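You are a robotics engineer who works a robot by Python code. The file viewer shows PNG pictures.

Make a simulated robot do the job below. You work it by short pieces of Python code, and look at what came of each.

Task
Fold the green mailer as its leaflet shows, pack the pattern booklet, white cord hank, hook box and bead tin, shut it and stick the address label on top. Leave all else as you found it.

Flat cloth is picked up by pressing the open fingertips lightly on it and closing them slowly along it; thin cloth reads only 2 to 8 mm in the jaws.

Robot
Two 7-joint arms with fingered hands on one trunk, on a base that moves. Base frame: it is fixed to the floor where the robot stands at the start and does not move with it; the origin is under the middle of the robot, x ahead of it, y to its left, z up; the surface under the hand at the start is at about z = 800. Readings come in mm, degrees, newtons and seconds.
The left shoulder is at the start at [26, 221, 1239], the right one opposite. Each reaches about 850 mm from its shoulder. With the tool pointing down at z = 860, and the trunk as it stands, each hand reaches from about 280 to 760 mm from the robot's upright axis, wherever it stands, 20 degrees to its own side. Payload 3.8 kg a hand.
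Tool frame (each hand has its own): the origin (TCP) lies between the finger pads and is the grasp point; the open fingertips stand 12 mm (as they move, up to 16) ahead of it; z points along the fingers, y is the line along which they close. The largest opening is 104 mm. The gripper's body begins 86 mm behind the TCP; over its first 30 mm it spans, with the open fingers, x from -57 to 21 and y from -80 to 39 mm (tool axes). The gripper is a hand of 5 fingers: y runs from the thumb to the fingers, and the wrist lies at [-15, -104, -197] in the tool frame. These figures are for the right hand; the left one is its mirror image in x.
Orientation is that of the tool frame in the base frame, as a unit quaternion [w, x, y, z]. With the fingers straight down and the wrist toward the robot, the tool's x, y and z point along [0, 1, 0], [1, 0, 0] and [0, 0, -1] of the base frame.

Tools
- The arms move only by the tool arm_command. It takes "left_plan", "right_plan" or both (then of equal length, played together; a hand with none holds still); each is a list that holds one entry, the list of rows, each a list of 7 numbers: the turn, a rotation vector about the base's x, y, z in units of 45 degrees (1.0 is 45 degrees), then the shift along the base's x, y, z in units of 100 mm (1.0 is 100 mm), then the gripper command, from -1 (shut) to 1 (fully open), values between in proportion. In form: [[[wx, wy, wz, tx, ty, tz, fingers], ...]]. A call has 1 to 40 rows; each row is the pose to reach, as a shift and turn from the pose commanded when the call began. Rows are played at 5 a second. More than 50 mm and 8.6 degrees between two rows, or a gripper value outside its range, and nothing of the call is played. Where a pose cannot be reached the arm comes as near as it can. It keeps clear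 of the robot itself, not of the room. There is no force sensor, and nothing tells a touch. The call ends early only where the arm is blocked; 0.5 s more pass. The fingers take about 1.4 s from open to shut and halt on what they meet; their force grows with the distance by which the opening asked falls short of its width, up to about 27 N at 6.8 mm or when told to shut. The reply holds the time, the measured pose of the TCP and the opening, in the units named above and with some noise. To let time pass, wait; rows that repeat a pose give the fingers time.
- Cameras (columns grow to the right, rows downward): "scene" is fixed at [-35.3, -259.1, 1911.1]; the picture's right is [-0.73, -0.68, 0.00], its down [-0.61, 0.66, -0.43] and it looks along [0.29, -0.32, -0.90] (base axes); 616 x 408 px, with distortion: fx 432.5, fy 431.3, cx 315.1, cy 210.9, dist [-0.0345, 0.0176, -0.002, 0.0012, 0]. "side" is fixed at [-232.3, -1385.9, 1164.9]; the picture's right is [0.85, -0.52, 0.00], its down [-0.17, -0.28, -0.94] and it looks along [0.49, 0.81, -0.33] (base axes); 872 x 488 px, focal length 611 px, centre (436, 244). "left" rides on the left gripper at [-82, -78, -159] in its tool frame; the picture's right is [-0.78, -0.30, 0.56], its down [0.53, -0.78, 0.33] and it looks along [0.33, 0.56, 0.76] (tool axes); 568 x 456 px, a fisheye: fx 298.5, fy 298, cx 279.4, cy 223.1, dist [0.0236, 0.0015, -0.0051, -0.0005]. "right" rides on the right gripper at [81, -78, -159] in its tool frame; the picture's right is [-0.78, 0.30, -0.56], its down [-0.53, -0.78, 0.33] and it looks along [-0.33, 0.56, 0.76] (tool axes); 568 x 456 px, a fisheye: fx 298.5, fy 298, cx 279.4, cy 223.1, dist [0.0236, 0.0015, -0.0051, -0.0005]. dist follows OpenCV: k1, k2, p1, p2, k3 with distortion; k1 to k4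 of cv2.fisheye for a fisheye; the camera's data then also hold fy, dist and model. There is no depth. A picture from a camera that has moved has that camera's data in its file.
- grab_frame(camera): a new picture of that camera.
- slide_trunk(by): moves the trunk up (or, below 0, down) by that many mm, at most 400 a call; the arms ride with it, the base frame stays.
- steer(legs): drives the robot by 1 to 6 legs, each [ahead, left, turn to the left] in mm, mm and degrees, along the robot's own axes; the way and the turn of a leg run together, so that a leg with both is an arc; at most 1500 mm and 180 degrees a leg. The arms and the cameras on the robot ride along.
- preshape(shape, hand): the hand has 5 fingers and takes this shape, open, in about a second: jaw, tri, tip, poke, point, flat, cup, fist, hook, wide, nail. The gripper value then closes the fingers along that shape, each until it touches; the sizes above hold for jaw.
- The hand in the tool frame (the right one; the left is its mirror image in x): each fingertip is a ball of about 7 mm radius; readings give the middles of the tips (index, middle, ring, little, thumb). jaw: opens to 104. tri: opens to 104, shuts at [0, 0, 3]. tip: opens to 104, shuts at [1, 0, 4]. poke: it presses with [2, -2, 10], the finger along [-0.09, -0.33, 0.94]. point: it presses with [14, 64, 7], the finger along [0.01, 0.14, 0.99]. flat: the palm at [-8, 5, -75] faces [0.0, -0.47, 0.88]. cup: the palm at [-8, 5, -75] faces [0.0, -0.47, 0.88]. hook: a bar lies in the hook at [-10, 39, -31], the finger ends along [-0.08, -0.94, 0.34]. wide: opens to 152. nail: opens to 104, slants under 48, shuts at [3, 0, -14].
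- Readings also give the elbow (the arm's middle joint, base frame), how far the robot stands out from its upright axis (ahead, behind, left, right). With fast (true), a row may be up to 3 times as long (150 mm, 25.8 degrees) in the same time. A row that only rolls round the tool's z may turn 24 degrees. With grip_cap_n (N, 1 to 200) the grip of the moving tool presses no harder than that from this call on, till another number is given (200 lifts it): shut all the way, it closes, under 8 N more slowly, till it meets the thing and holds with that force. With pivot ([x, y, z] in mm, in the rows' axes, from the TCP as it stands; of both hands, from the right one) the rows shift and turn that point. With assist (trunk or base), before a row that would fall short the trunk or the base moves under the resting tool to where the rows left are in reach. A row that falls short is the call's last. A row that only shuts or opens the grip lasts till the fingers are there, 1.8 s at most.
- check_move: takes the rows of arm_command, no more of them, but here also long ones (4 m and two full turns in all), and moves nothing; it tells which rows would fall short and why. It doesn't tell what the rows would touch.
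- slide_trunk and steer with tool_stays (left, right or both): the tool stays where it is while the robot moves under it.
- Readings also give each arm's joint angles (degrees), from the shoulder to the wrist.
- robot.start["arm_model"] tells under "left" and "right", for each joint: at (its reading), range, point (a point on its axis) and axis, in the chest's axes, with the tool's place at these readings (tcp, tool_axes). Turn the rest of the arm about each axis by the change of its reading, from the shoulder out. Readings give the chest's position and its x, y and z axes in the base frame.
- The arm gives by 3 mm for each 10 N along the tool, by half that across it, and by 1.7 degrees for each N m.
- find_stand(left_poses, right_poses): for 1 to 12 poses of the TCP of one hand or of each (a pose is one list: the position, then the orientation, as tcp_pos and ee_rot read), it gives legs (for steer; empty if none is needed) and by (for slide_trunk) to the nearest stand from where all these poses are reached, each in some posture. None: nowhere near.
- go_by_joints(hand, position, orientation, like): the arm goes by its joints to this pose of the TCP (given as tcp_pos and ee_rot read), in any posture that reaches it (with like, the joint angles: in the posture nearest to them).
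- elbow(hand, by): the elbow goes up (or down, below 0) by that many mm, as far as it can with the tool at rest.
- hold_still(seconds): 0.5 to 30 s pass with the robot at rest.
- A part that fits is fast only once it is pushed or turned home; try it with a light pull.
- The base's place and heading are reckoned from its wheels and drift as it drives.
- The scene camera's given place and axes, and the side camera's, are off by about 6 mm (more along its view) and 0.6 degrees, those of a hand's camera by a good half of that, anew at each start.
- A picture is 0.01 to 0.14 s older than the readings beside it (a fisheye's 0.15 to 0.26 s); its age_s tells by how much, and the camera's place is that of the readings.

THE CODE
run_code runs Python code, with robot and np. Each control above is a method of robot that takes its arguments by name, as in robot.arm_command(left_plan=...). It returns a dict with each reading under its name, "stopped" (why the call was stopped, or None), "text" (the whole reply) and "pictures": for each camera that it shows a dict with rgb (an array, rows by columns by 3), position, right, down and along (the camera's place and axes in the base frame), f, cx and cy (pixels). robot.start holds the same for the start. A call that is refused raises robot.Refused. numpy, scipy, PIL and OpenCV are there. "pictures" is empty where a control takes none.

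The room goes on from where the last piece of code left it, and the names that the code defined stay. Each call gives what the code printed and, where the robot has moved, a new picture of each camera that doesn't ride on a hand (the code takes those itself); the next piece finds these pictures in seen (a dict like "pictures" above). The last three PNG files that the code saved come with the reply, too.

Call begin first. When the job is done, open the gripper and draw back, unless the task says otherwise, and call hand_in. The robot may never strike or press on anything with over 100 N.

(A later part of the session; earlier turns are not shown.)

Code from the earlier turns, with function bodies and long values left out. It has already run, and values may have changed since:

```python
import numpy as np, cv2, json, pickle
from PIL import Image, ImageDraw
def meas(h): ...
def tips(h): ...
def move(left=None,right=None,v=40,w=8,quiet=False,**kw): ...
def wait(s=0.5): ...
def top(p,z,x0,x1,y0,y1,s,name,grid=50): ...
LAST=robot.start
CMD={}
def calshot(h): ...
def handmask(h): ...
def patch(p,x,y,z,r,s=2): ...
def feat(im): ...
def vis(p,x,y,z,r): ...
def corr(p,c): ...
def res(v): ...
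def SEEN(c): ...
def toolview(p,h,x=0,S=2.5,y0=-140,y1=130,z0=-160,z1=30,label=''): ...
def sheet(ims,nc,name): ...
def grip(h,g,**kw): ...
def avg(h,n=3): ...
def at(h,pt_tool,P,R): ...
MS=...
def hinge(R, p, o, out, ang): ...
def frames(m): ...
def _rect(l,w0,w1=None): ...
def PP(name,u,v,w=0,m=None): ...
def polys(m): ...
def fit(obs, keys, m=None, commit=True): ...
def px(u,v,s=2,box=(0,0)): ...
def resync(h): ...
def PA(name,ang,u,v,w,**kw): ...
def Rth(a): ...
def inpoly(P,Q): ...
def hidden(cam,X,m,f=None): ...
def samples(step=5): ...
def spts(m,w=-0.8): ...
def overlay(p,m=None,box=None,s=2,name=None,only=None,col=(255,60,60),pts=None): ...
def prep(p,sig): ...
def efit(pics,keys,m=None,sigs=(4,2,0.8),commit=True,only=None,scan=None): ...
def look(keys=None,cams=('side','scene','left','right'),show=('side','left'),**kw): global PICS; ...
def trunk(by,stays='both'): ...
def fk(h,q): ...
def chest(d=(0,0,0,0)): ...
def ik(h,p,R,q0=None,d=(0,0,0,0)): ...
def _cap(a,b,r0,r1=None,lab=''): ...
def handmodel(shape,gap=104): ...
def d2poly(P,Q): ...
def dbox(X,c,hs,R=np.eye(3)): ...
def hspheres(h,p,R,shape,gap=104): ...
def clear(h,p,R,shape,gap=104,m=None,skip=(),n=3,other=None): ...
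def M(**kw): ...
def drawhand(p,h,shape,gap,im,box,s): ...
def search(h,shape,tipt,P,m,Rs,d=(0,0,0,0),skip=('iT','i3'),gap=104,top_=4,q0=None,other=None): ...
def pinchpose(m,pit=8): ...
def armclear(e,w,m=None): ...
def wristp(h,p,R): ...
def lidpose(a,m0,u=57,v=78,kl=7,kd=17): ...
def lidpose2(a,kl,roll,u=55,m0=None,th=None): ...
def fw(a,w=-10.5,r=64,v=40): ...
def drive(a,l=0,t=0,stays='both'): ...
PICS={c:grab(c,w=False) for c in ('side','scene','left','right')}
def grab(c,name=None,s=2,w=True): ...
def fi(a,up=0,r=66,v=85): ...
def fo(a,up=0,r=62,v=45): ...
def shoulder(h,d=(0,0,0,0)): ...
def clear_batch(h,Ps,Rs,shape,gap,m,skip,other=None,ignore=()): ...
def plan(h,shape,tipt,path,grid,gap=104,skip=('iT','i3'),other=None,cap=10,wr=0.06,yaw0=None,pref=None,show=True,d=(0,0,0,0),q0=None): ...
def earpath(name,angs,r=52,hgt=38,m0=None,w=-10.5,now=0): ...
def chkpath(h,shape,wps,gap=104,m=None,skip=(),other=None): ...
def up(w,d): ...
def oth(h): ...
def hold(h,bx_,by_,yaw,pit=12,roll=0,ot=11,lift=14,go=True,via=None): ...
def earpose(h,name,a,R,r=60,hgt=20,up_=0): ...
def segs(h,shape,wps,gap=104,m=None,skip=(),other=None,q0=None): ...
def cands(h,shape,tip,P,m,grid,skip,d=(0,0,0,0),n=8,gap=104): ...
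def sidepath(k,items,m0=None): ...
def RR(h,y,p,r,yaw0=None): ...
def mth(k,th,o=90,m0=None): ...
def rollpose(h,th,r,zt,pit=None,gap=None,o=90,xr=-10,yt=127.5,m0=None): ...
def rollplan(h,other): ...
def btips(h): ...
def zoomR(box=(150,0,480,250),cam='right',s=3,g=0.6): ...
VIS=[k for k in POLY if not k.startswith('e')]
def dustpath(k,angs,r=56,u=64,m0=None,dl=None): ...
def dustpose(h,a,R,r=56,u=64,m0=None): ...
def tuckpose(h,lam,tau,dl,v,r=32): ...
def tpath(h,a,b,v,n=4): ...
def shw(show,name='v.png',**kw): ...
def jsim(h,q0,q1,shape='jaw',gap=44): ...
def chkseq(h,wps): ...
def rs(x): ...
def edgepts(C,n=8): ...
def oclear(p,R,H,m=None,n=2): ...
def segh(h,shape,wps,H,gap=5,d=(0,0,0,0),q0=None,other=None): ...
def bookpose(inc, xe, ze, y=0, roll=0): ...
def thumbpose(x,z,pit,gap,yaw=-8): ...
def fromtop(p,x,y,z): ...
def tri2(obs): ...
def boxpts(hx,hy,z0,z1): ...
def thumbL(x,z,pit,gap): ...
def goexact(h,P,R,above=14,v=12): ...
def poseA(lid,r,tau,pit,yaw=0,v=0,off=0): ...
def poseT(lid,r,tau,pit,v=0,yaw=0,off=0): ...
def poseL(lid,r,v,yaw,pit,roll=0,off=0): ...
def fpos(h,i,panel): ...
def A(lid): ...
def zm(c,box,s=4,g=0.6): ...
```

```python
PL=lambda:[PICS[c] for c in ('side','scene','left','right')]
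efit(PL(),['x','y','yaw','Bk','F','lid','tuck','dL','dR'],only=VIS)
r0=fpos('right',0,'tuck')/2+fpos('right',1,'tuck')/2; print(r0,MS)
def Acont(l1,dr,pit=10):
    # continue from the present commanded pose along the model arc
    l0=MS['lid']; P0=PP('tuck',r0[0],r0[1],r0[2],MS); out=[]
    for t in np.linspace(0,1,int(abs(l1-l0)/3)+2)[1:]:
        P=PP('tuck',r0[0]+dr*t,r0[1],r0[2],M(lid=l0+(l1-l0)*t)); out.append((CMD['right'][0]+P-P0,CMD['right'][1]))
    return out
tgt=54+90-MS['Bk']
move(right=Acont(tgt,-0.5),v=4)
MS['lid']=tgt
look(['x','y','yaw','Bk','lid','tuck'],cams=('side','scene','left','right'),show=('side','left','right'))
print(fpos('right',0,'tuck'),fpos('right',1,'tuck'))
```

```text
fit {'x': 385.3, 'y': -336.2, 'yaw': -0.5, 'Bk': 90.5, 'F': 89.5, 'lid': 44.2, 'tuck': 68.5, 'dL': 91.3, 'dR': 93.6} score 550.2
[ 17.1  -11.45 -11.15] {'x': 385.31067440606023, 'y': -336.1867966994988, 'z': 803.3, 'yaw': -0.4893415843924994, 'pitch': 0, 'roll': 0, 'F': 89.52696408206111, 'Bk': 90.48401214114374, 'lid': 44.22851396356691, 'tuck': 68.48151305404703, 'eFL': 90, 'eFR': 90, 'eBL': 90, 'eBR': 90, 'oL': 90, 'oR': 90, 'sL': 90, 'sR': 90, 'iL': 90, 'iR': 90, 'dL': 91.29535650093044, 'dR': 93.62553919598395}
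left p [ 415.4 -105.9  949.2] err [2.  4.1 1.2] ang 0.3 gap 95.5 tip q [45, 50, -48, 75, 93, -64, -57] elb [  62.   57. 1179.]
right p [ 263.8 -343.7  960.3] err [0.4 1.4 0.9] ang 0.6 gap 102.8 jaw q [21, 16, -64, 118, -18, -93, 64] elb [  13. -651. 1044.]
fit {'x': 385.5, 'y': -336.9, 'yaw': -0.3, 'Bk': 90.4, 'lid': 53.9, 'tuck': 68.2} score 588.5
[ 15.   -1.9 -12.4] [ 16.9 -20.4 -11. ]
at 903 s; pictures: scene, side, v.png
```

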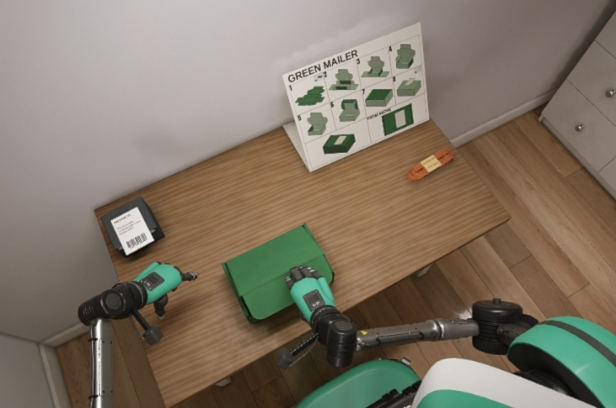

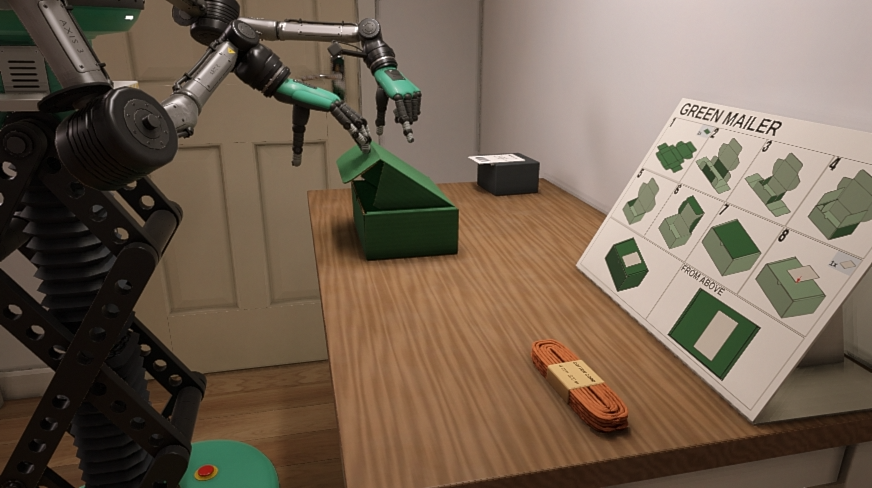

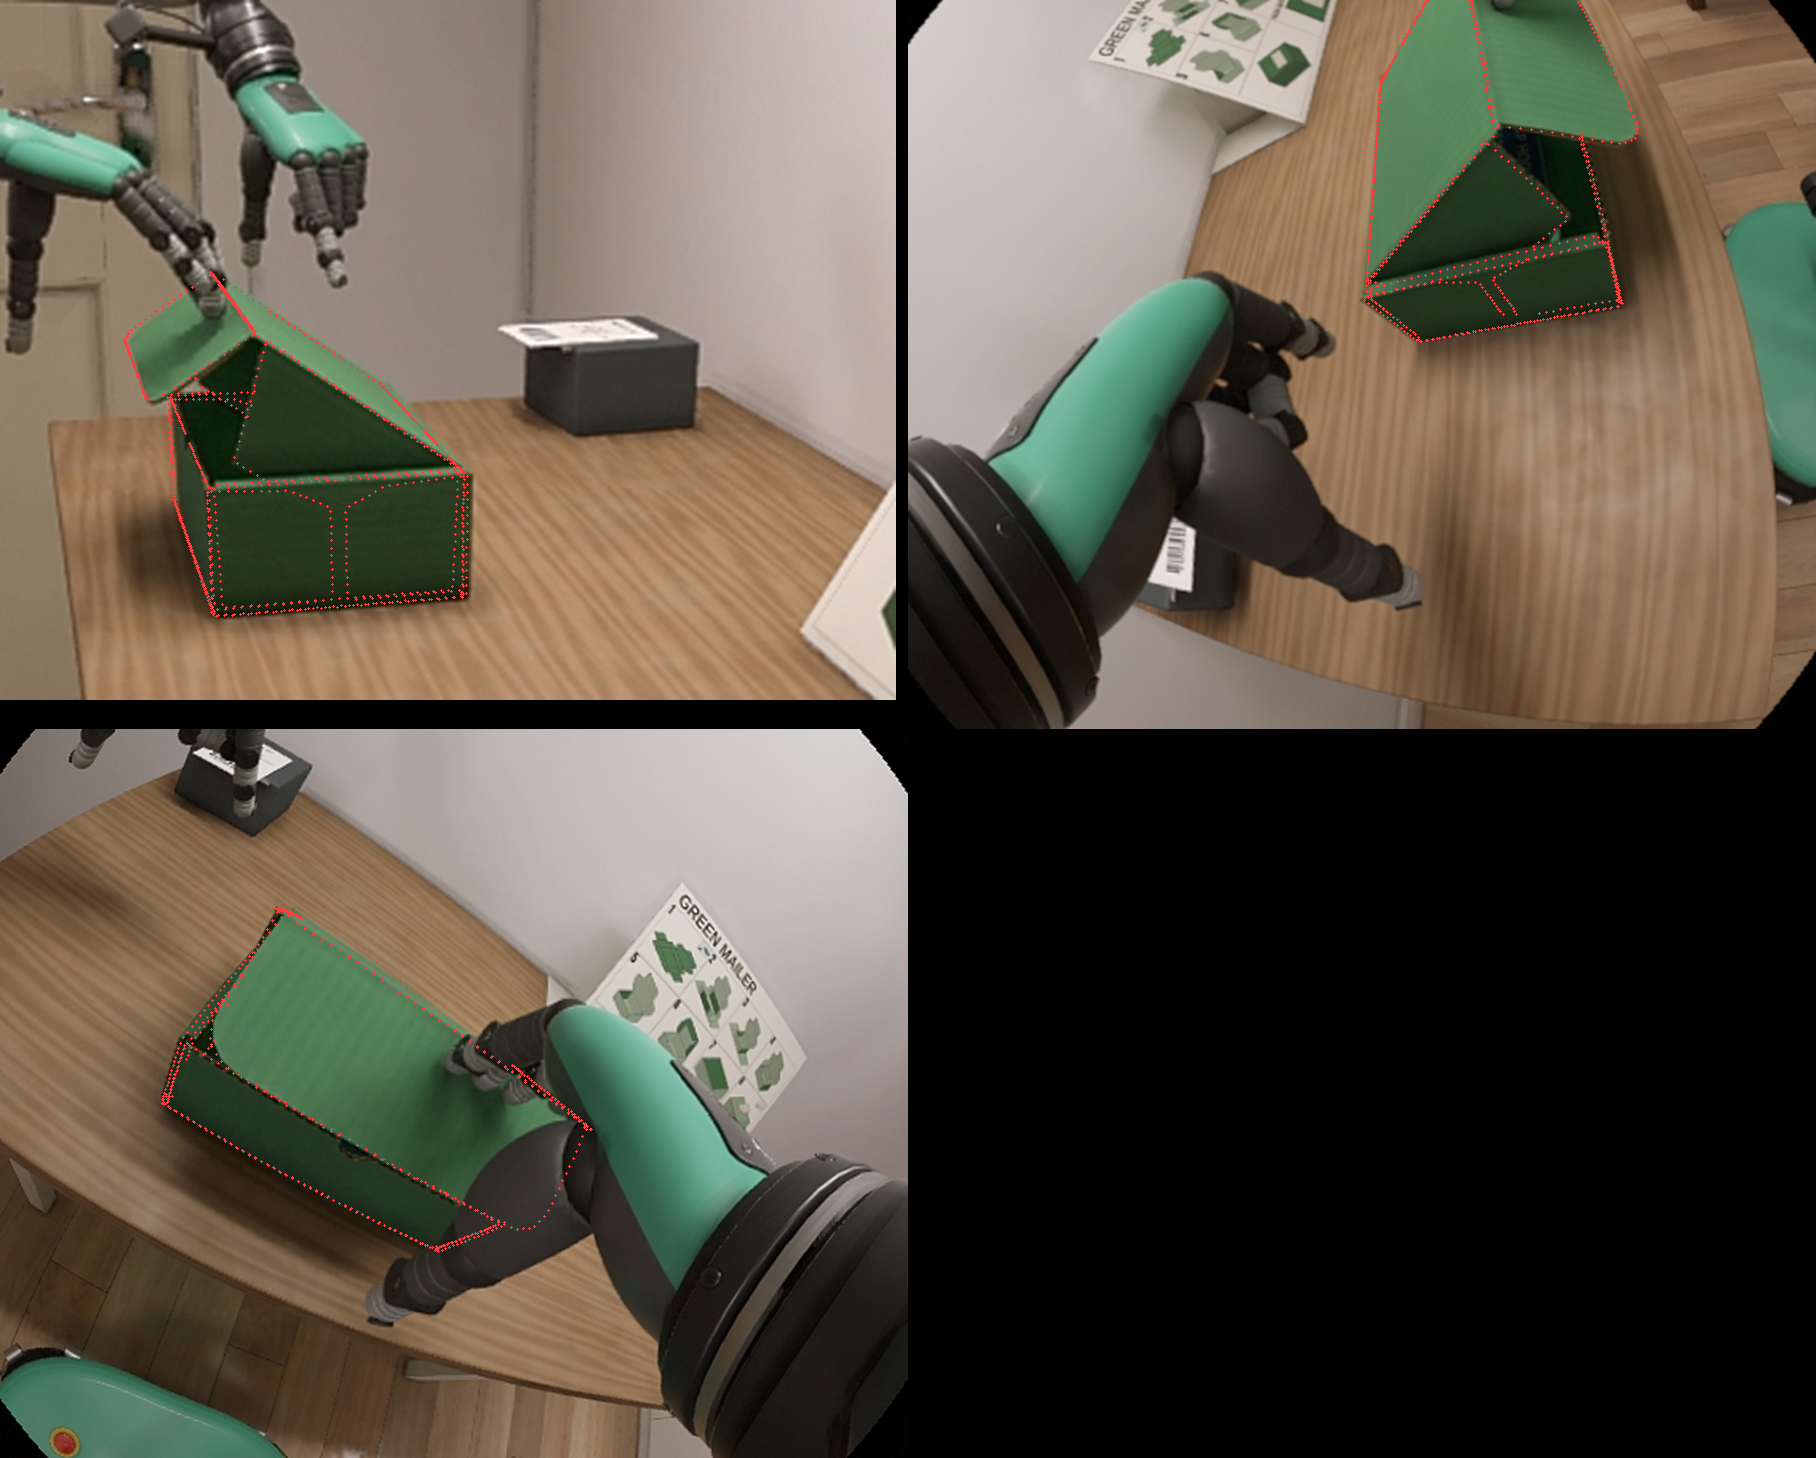

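```python
for v in (25,35,45):
  for yaw in (62,72):
    w,m,P=poseL(54,42,v,yaw,0,0)
    q,e,pts=ik('left',*w); print(v,yaw,P.round(),q.round().astype(int).tolist(),round(e),clear('left',*w,'tip',104,m,skip=('iT','i3'),n=3,other=oth('right') if False else ('right',*meas('right'),'jaw',104)))
    for lid,tau,pit in ((54,68,30),(54,105,30),(68,103,30)):
        wt,mt,Pt_=poseT(lid,52,tau,pit,v=-5); w2=poseL(lid,42,v,yaw,0,0)
        print('    ',lid,tau,[c for c in clear('left',*w2[0],'tip',104,mt,n=40,other=('right',*wt,'jaw',104)) if c[1][:2]=='o:'],clear('left',*w2[0],'tip',104,mt,skip=('iT','i3'),n=1))
```

```text
25 62 [ 433. -312.  911.] [45, 37, -55, 82, 75, -56, -35] 0 [(1.3, 'lid', 't2'), (1.4, 'dL', 't2'), (24.1, 'oL', 'tT')]
     54 68 [(29.4, 'o:iT', 'i1')] [(1.3, 'lid', 't2')]
     54 105 [(10.7, 'o:iT', 'i1')] [(1.3, 'lid', 't2')]
     68 103 [(5.2, 'o:iT', 'i2')] [(6.1, 'lid', 't3')]
25 72 [ 433. -312.  911.] [48, 34, -56, 73, 83, -60, -50] 0 [(11.5, 'lid', 'i2'), (11.9, 'dL', 't2'), (27.0, 'oL', 'tT')]
     54 68 [(32.4, 'o:iT', 'i1')] [(11.5, 'lid', 'i2')]
     54 105 [(11.6, 'o:iT', 'i1')] [(11.5, 'lid', 'i2')]
     68 103 [(5.2, 'o:iT', 'i2')] [(14.5, 'lid', 'i2')]
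35 62 [ 433. -302.  911.] [45, 38, -55, 82, 76, -55, -36] 0 [(10.8, 'dL', 't2'), (10.8, 'lid', 't2'), (28.0, 'oL', 'tT')]
     54 68 [(37.4, 'o:iT', 'i1')] [(10.8, 'dL', 't2')]
     54 105 [(19.1, 'o:iT', 'i1')] [(10.8, 'dL', 't2')]
     68 103 [(13.7, 'o:iT', 'i2')] [(15.1, 'lid', 'i2')]
35 72 [ 433. -302.  911.] [48, 35, -56, 73, 84, -60, -52] 0 [(11.5, 'lid', 'i2'), (21.1, 'dL', 't2'), (32.5, 'oL', 'tT')]
     54 68 [(40.1, 'o:iT', 'i1')] [(11.5, 'lid', 'i2')]
     54 105 [(19.8, 'o:iT', 'i1')] [(11.5, 'lid', 'i2')]
     68 103 [(13.9, 'o:iT', 'i2')] [(14.5, 'lid', 'i2')]
45 62 [ 433. -292.  911.] [45, 39, -55, 82, 78, -55, -37] 0 [(12.4, 'lid', 'i2'), (20.0, 'dL', 't2'), (34.0, 'oL', 'tT')]
     54 68 [(45.7, 'o:iT', 'i1')] [(12.4, 'lid', 'i2')]
     54 105 [(27.5, 'o:iT', 'i1')] [(12.4, 'lid', 'i2')]
     68 103 [(22.9, 'o:iT', 'i2')] [(15.1, 'lid', 'i2')]
45 72 [ 433. -292.  911.] [48, 36, -55, 73, 85, -61, -53] 0 [(11.5, 'lid', 'i2'), (26.8, 'dL', 'm2'), (39.5, 'oL', 'tT')]
     54 68 [(47.9, 'o:iT', 'i1')] [(11.5, 'lid', 'i2')]
     54 105 [(28.0, 'o:iT', 'i1')] [(11.5, 'lid', 'i2')]
     68 103 [(23.3, 'o:iT', 'i2')] [(14.5, 'lid', 'i2')]
at 903 s; pictures: none, as the robot has not moved
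```

```python
VL=38
wa=poseL(MS['lid'],42,VL,70,0,0,off=12)[0]
wps=[(np.r_[CMD['left'][0][:2],955],wa[1]),np.r_[0] if False else (np.r_[wa[0][:2],955],wa[1]),wa]
segs('left','tip',wps,gap=104,other=('right',*meas('right'),'jaw',104))
move(left=wps,v=15,quiet=True); wait(0.6)
eL=meas('left')[0]-CMD['left'][0]; print(eL.round(1),fpos('left',0,'lid'))
look(['x','y','yaw','Bk','lid','tuck'],cams=('side','scene','left','right'),show=('side','left'))
print(fpos('left',0,'lid'))
```

```text
[413, -110, 955] (65.4, 'dL', 'iT') [47, 49, -48, 73, 94, -68, -63] e0 (262.8, 'lid')
  [421, -246, 955] (31.8, 'dL', 'iT') [51, 37, -55, 77, 84, -63, -46] e0 (180.7, 'lid')
  [421, -246, 924] (9.6, 'lid', 'iT') [49, 36, -56, 74, 84, -60, -49] e0 (155.2, 'lid')
[2.  3.7 2.9] [ 42.   41.8 -26. ]
fit {'x': 385.5, 'y': -336.2, 'yaw': -0.4, 'Bk': 89.7, 'lid': 55.1, 'tuck': 64.8} score 556.1
[ 42.4  41.1 -25.9]
at 912 s; pictures: scene, side, v.png
```

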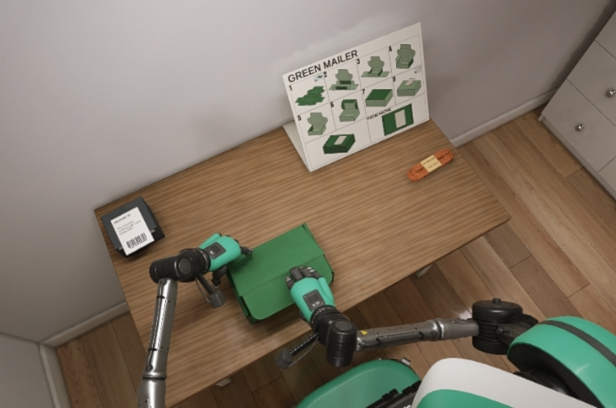

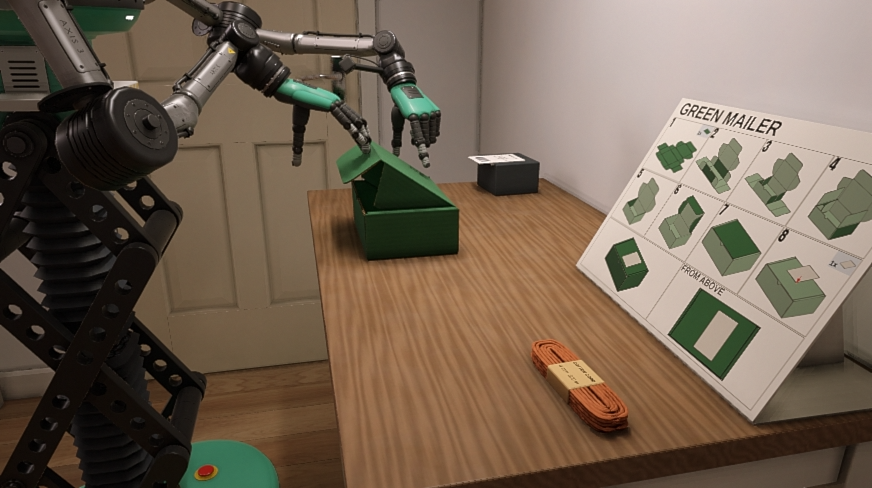

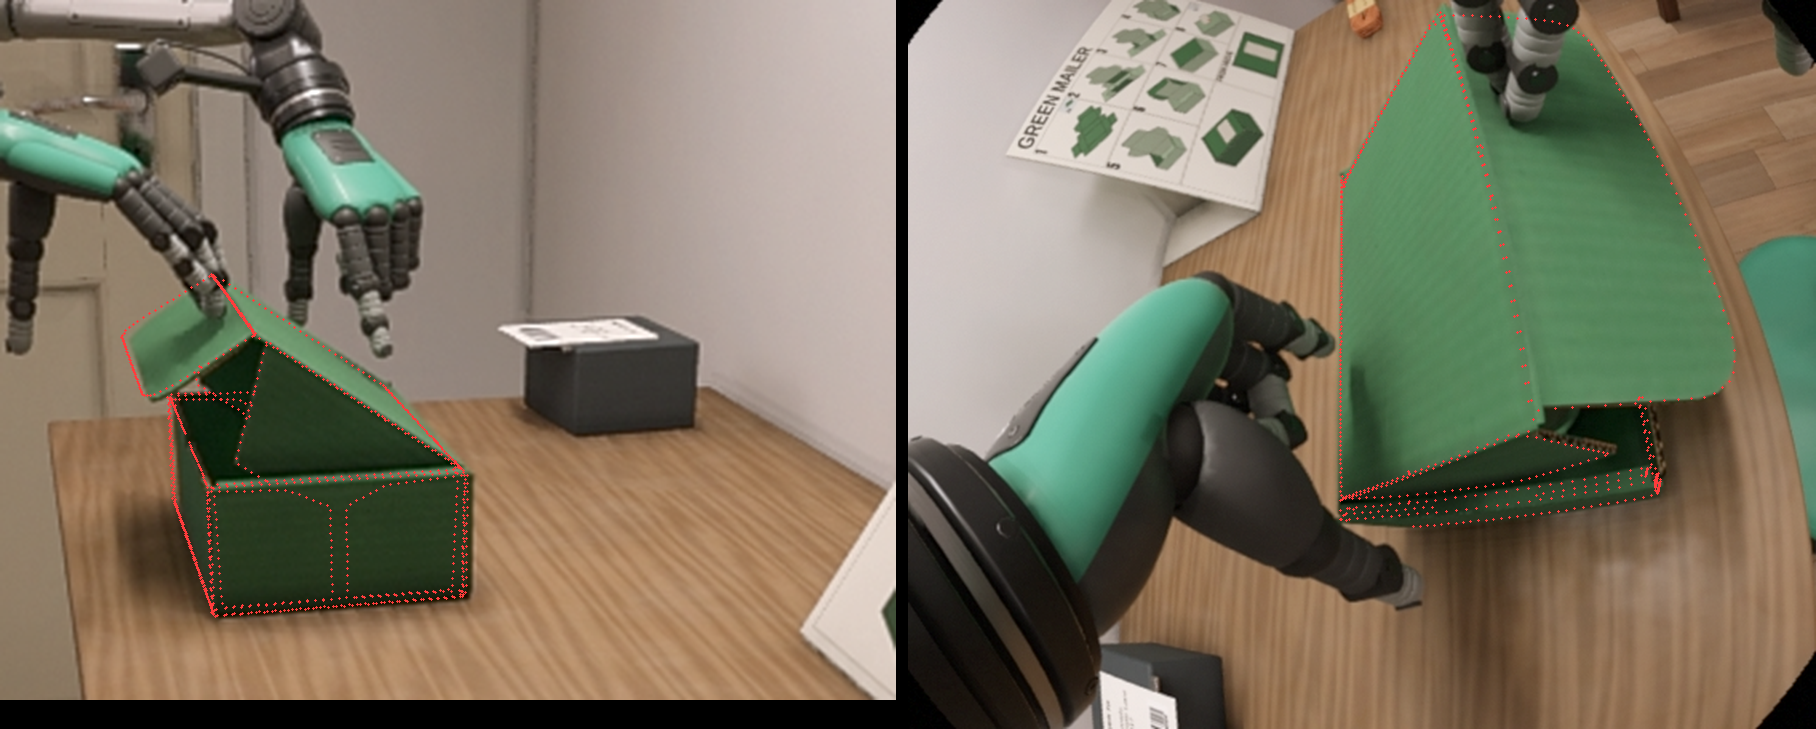

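```python
nl=frames(MS)['lid'][0][:,2]; print(nl)
move(left=[up(CMD['left'],nl*15.5)],v=4,quiet=True); wait(0.5); print(fpos('left',0,'lid'))
nt=frames(MS)['tuck'][0][:,2]
move(right=[up(CMD['right'],-nt*12+[0,0,6])],v=3,quiet=True)
move(right=[up(CMD['right'],[0,0,22])],v=8)
look(['x','y','yaw','Bk','lid','tuck'],cams=('side','scene','left','right'),show=('side','left'),scan={'lid':range(40,62,2)})
print(fpos('left',0,'lid'),LAST['left_fingertips'][0])
```

```text
[-0.57771298  0.00362075 -0.81623196]
[ 43.3  39.1 -10.9]
left p [ 413.6 -243.7  913.9] err [1.5 2.6 2.1] ang 0.4 gap 92.4 tip q [47, 36, -55, 75, 83, -59, -49] elb [  96.   -2. 1148.]
right p [ 258.4 -343.1 1000.1] err [0.8 2.  2.3] ang 0.3 gap 103.2 jaw q [23, 14, -62, 122, -16, -99, 61] elb [  24. -643. 1049.]
fit {'x': 381.2, 'y': -333.5, 'yaw': 1.0, 'Bk': 89.0, 'lid': 51.0, 'tuck': 62.8} score 547.2
[ 39.5  34.6 -10.7] [0.7, 58.0, 1.7]
at 921 s; pictures: scene, side, v.png
```

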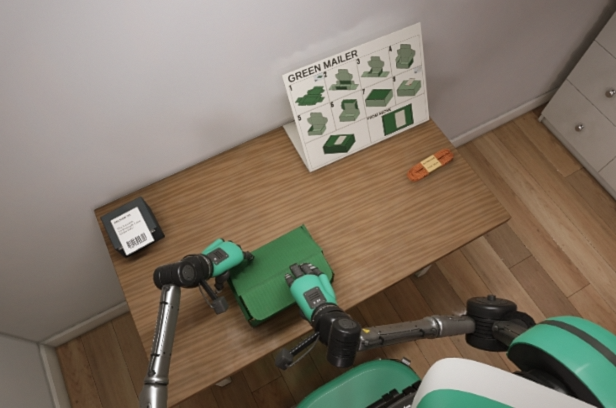

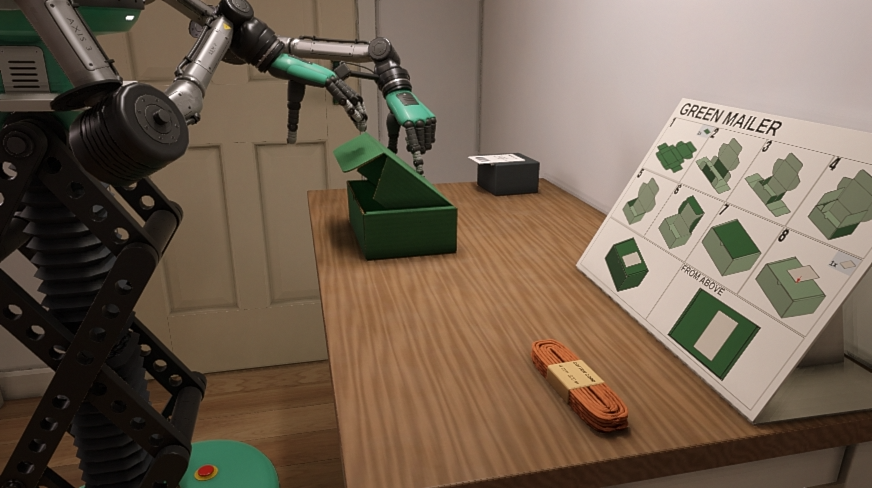

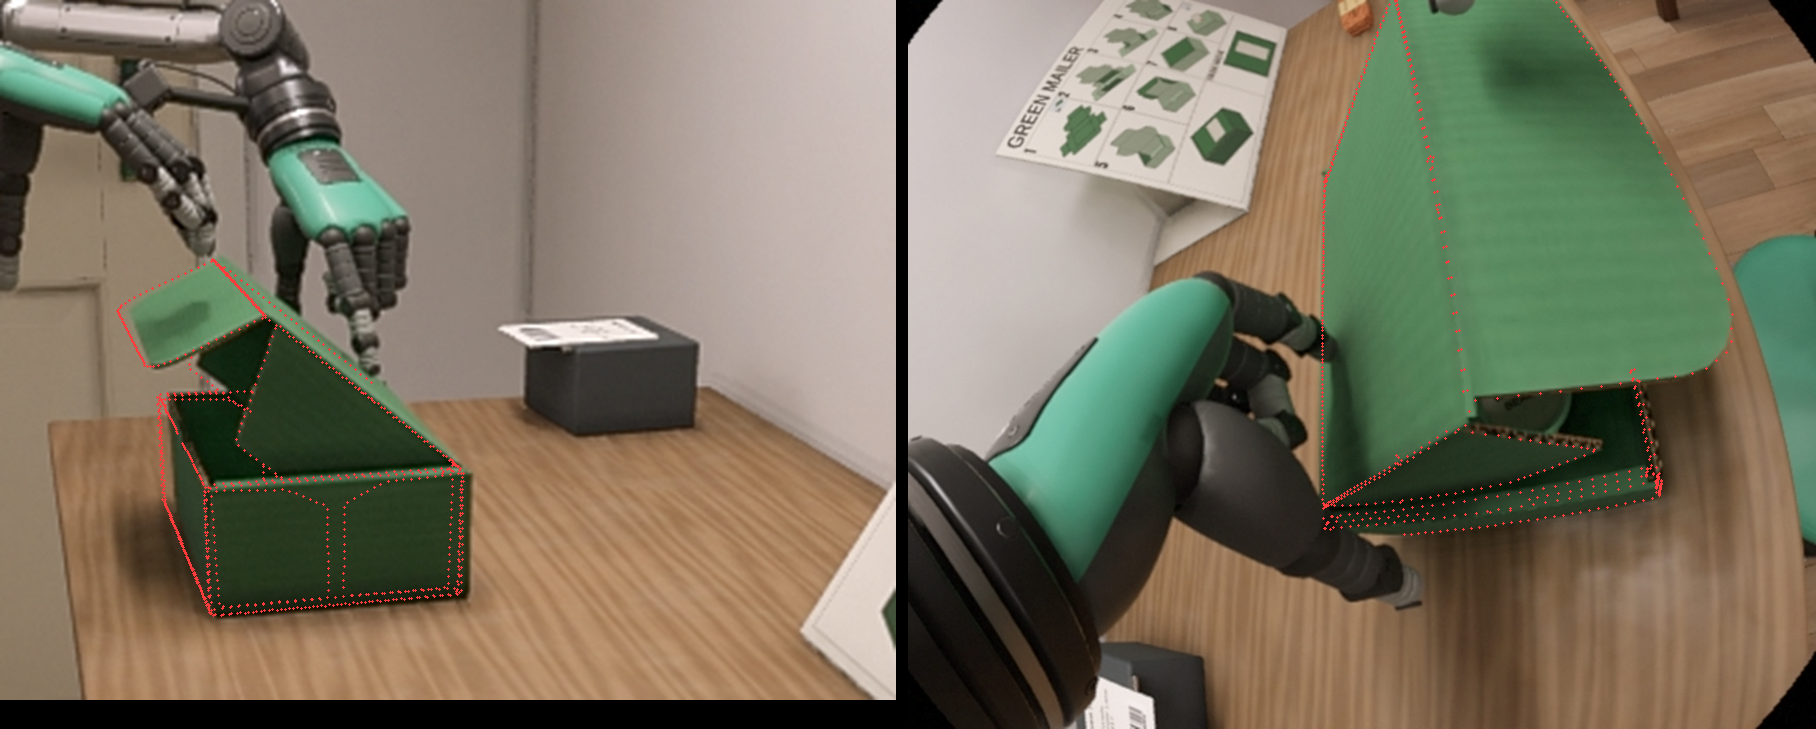

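```python
TT=np.array([0.3,-58.5,2.]); VT=-8
MS['x']=382.5; MS['yaw']=0.5; MS['y']=-334.5; MS['lid']=50.5; MS['tuck']=65
def Tp(lid,r,tau,pit=32,off=0): return poseT(lid,r,tau,pit,v=VT,off=off)[0]
wa=Tp(50.5,56,65,off=14)
wps=[(CMD['right'][0]+[20,0,12],wa[1]),(np.r_[wa[0][:2],wa[0][2]+15],wa[1]),wa]
OL=('left',*meas('left'),'tip',104)
segs('right','jaw',wps,gap=104,other=OL)
for tau in (65,80,95,105):
    w=Tp(50.5,56-(tau-65)*0.13,tau); print(tau,clear('right',*w,'jaw',104,M(tuck=tau),skip=('tT','t3'),other=OL))
print(chkseq('right',wps+[w]))
```

```text
[278, -345, 1010] (33.9, 'tuck', 'mT') [24, 21, -73, 122, -38, -87, 71] e0 (230.0, 'tuck')
  [335, -343, 1023] (27.8, 'tuck', 'tT') [29, 19, -68, 116, -31, -82, 69] e0 (200.7, 'tuck')
  [335, -343, 1008] (14.1, 'tuck', 'tT') [28, 19, -69, 114, -32, -81, 71] e0 (189.9, 'tuck')
65 [(21.4, 'tuck', 't2'), (50.7, 'lid', 't2'), (53.7, 'o:i1', 'iT')]
80 [(19.7, 'tuck', 't2'), (43.3, 'lid', 't2'), (45.4, 'o:i1', 'iT')]
95 [(16.5, 'tuck', 't2'), (35.2, 'lid', 't2'), (37.6, 'o:i1', 'iT')]
105 [(13.8, 'tuck', 't2'), (28.7, 'lid', 't2'), (33.5, 'o:i1', 'iT')]
every row is in reach
right fingertips at the last pose, as now bent (base frame): [[292.0, -446.0, 996.0], [289.0, -464.0, 996.0], [282.0, -480.0, 1000.0], [266.0, -490.0, 1013.0], [196.0, -423.0, 935.0]]
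at 923 s; pictures: scene, side
```

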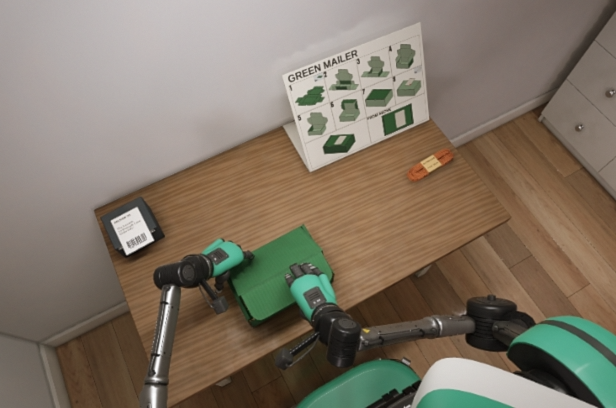

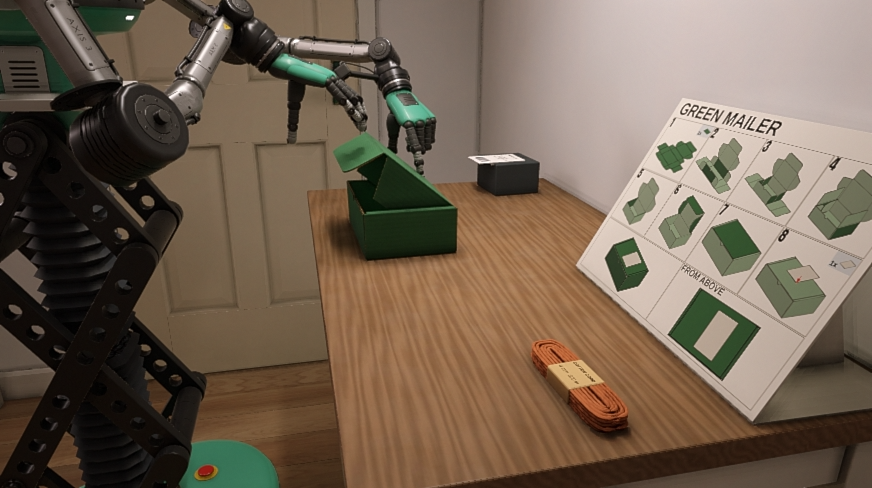

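```python
move(right=wps,v=14,quiet=True); wait(0.5)
eR=meas('right')[0]-CMD['right'][0]; print(eR.round(1),fpos('right',4,'tuck'))
def Tq(lid,r,tau,off=0): w=Tp(lid,r,tau,off=off); return (w[0]-eR*0.8,w[1])
move(right=[Tq(50.5,56-(t-65)*0.13,t) for t in (65,70,76,82,88)],v=4)
MS['tuck']=88
look(['x','y','yaw','Bk','lid','tuck'],cams=('side','scene','left','right'),show=('side','left','right'),scan={'lid':range(44,62,2),'tuck':range(70,96,3)})
print(fpos('left',0,'lid'),fpos('right',4,'tuck'))
```

```text
[1.9 1.3 1.3] [ 53.7  -6.8 -25. ]
left p [ 414.4 -243.2  913.1] err [2.4 3.1 1.3] ang 0.4 gap 90.9 tip q [47, 36, -55, 75, 83, -59, -49] elb [ 9.500e+01 -1.000e+00  1.147e+03]
right p [ 351.7 -343.7  977.9] err [0.5 0.4 2.1] ang 0.2 gap 97.1 jaw q [28, 19, -68, 108, -33, -76, 74] elb [  36. -667. 1061.]
fit {'x': 380.5, 'y': -333.3, 'yaw': 1.6, 'Bk': 88.0, 'lid': 53.3, 'tuck': 82.1} score 583.7
[39.1 40.7 -6.9] [49.3 -8.4 -8.5]
at 934 s; pictures: scene, side, v.png
```

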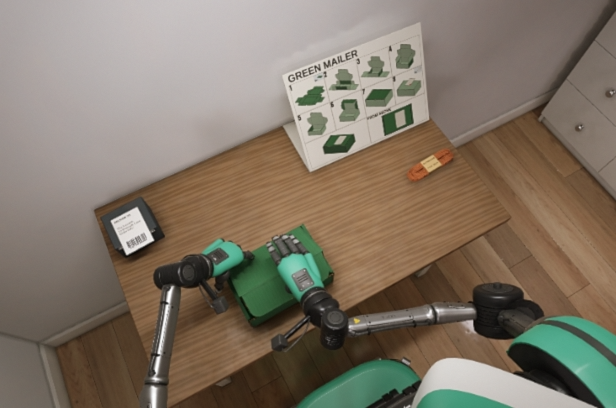

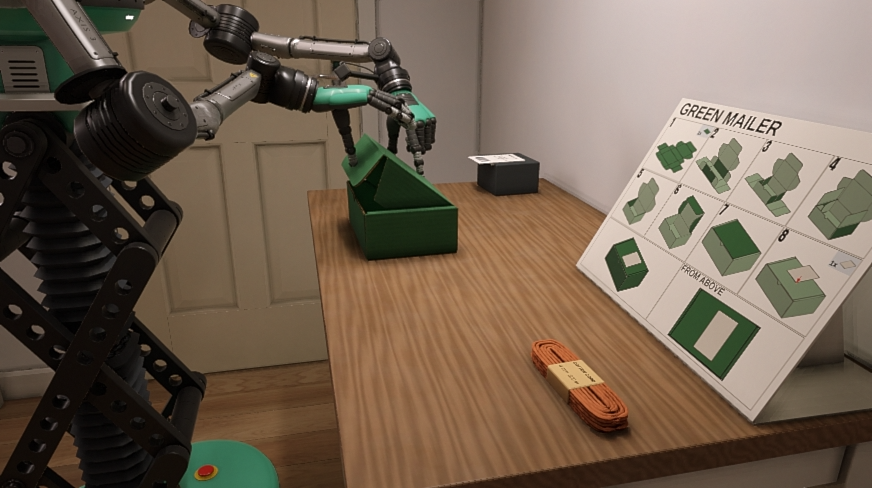

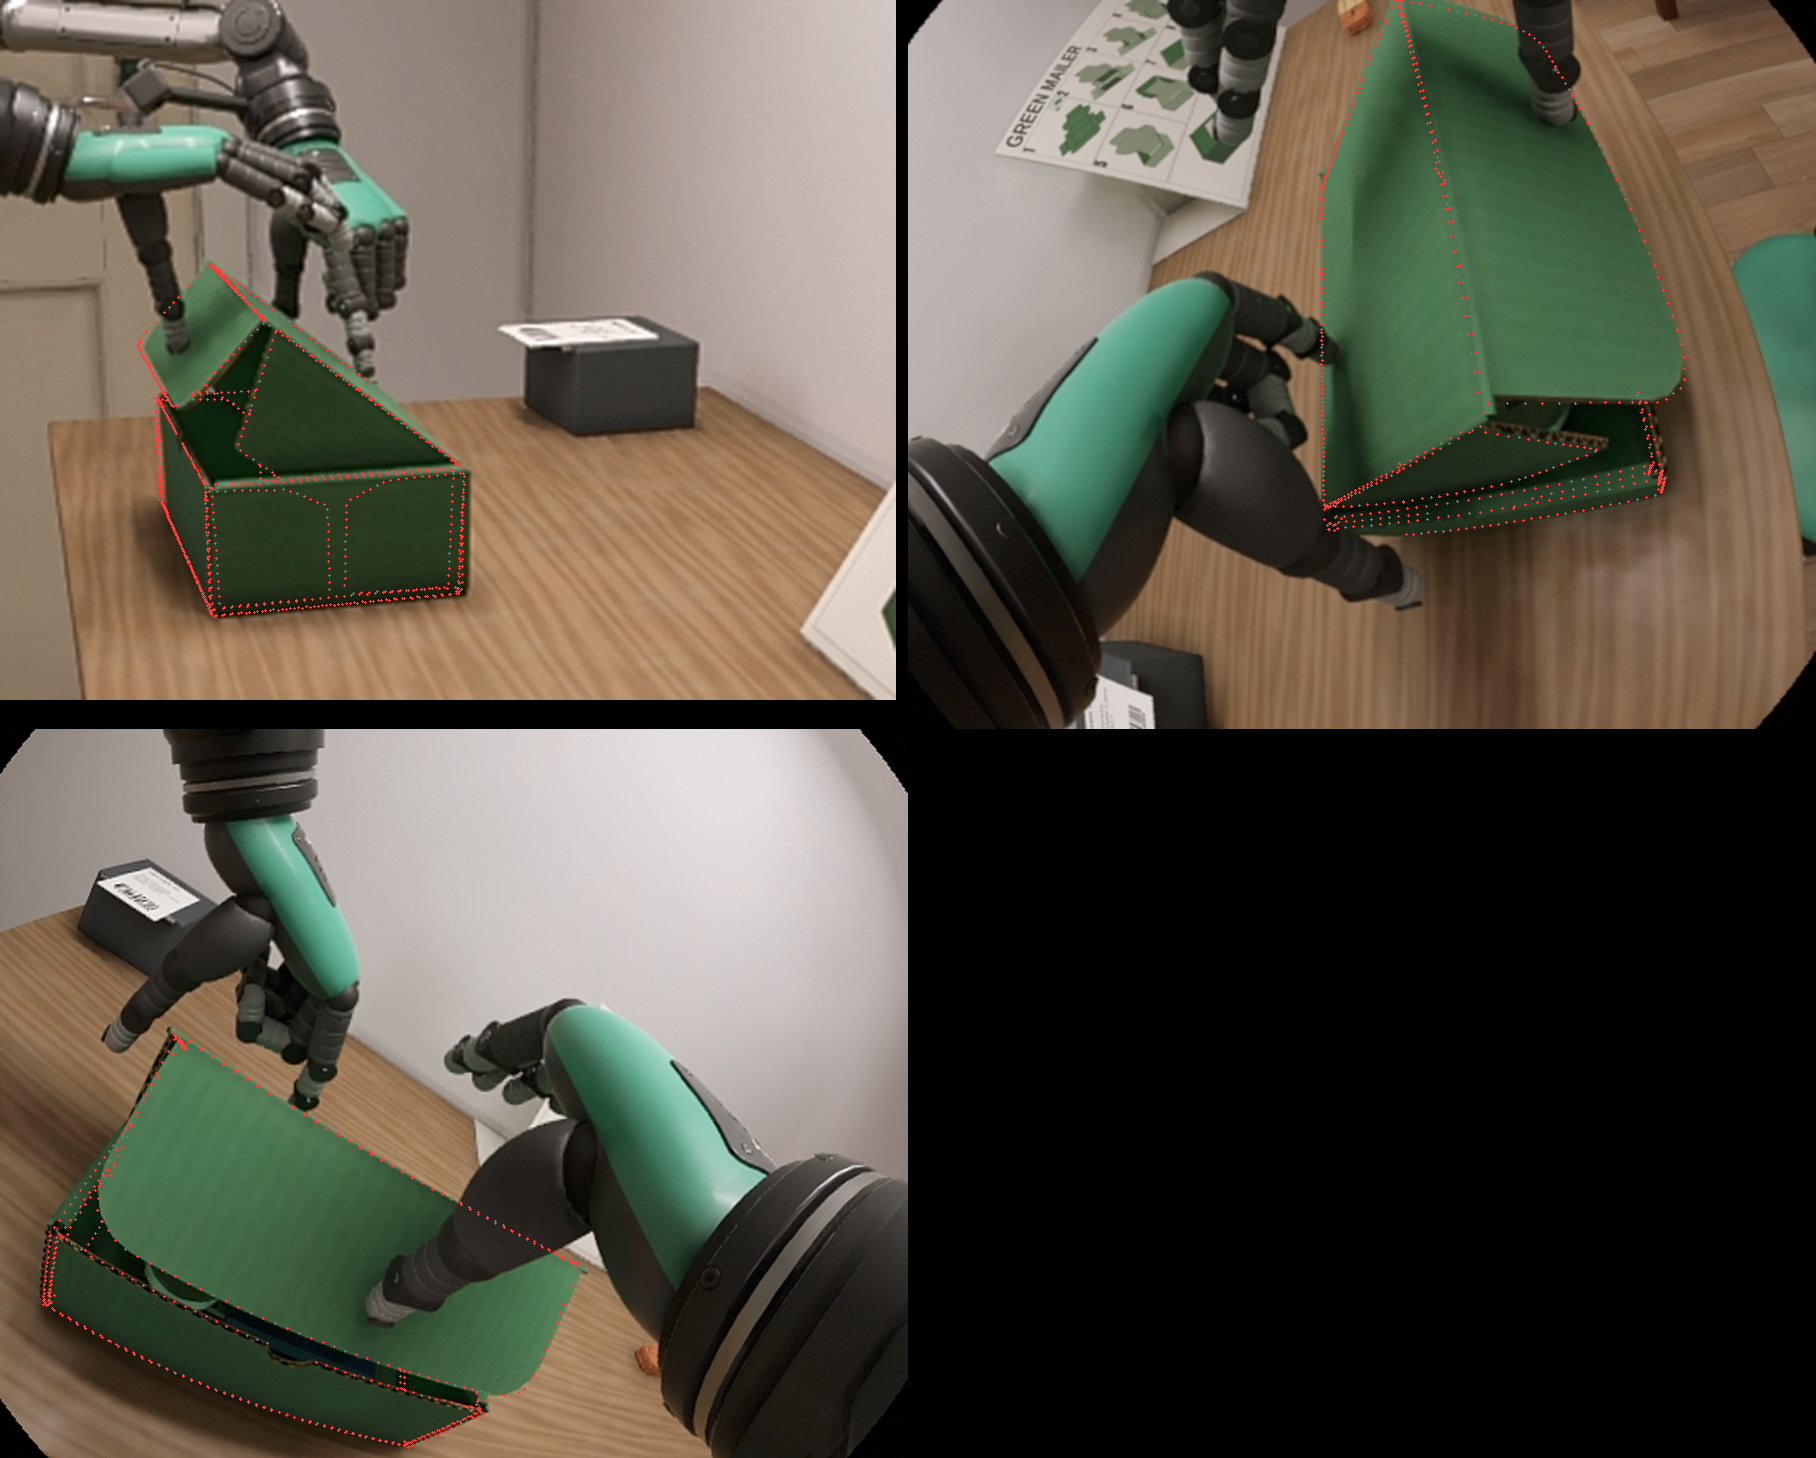

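```python
def both(l1,t1,v=3,n=None,dbk=0):
    a=fpos('right',4,'tuck'); b=fpos('left',0,'lid'); l0,t0=MS['lid'],MS['tuck']
    Pa=PP('tuck',*a); Pb=PP('lid',*b); WR=[];WL=[]
    for t in np.linspace(0,1,n or 5)[1:]:
        l=l0+(l1-l0)*t; ta=t0+(t1-t0)*t; m=M(lid=l,tuck=ta,Bk=MS['Bk']+dbk*t)
        WR.append(up(CMD['right'],PP('tuck',a[0]-7.5*np.radians(ta-t0+l-l0),a[1],a[2],m)-Pa))
        WL.append(up(CMD['left'],PP('lid',b[0]-7*np.radians(l-l0),b[1],b[2],m)-Pb))
    ok=move(left=WL,right=WR,v=v); MS['lid']=l1; MS['tuck']=t1; return ok
def rep():
    print('L',fpos('left',0,'lid'),'T',fpos('right',4,'tuck'))
    Rb,pb=frames(MS)['base']
    print('tip outer',((PP('tuck',74,0,-3.2)-pb)@Rb).round(1),'F top inner',((PP('F',78,0,0)-pb)@Rb).round(1),'thumb',btips('right')[4])
both(56,104)
look(['x','y','yaw','Bk','F','lid','tuck'],cams=('side','scene','left','right'),show=('side','left','right'),scan={'lid':range(48,64,2),'tuck':range(88,112,3)}); rep()
```

```text
left p [ 413.  -243.9  912.1] err [1.9 2.5 1.8] ang 0.3 gap 98.9 tip q [47, 36, -55, 75, 83, -59, -49] elb [  92.   -4. 1148.]
right p [ 364.5 -344.   960.5] err [ 0.6 -0.2  1.4] ang 0.2 gap 101.1 jaw q [28, 18, -69, 104, -33, -73, 76] elb [  46. -663. 1060.]
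fit {'x': 393.8, 'y': -334.0, 'yaw': 2.0, 'Bk': 89.9, 'F': 88.0, 'lid': 58.2, 'tuck': 80.7} score 583.5
L [46.2 34.  -8.5] T [47.7 -7.  -8.2]
tip outer [-100.2   -0.   101.1] F top inner [-77.7   0.   76.4] thumb [-86.6  -7.  124.2]
at 938 s; pictures: scene, side, v.png
```

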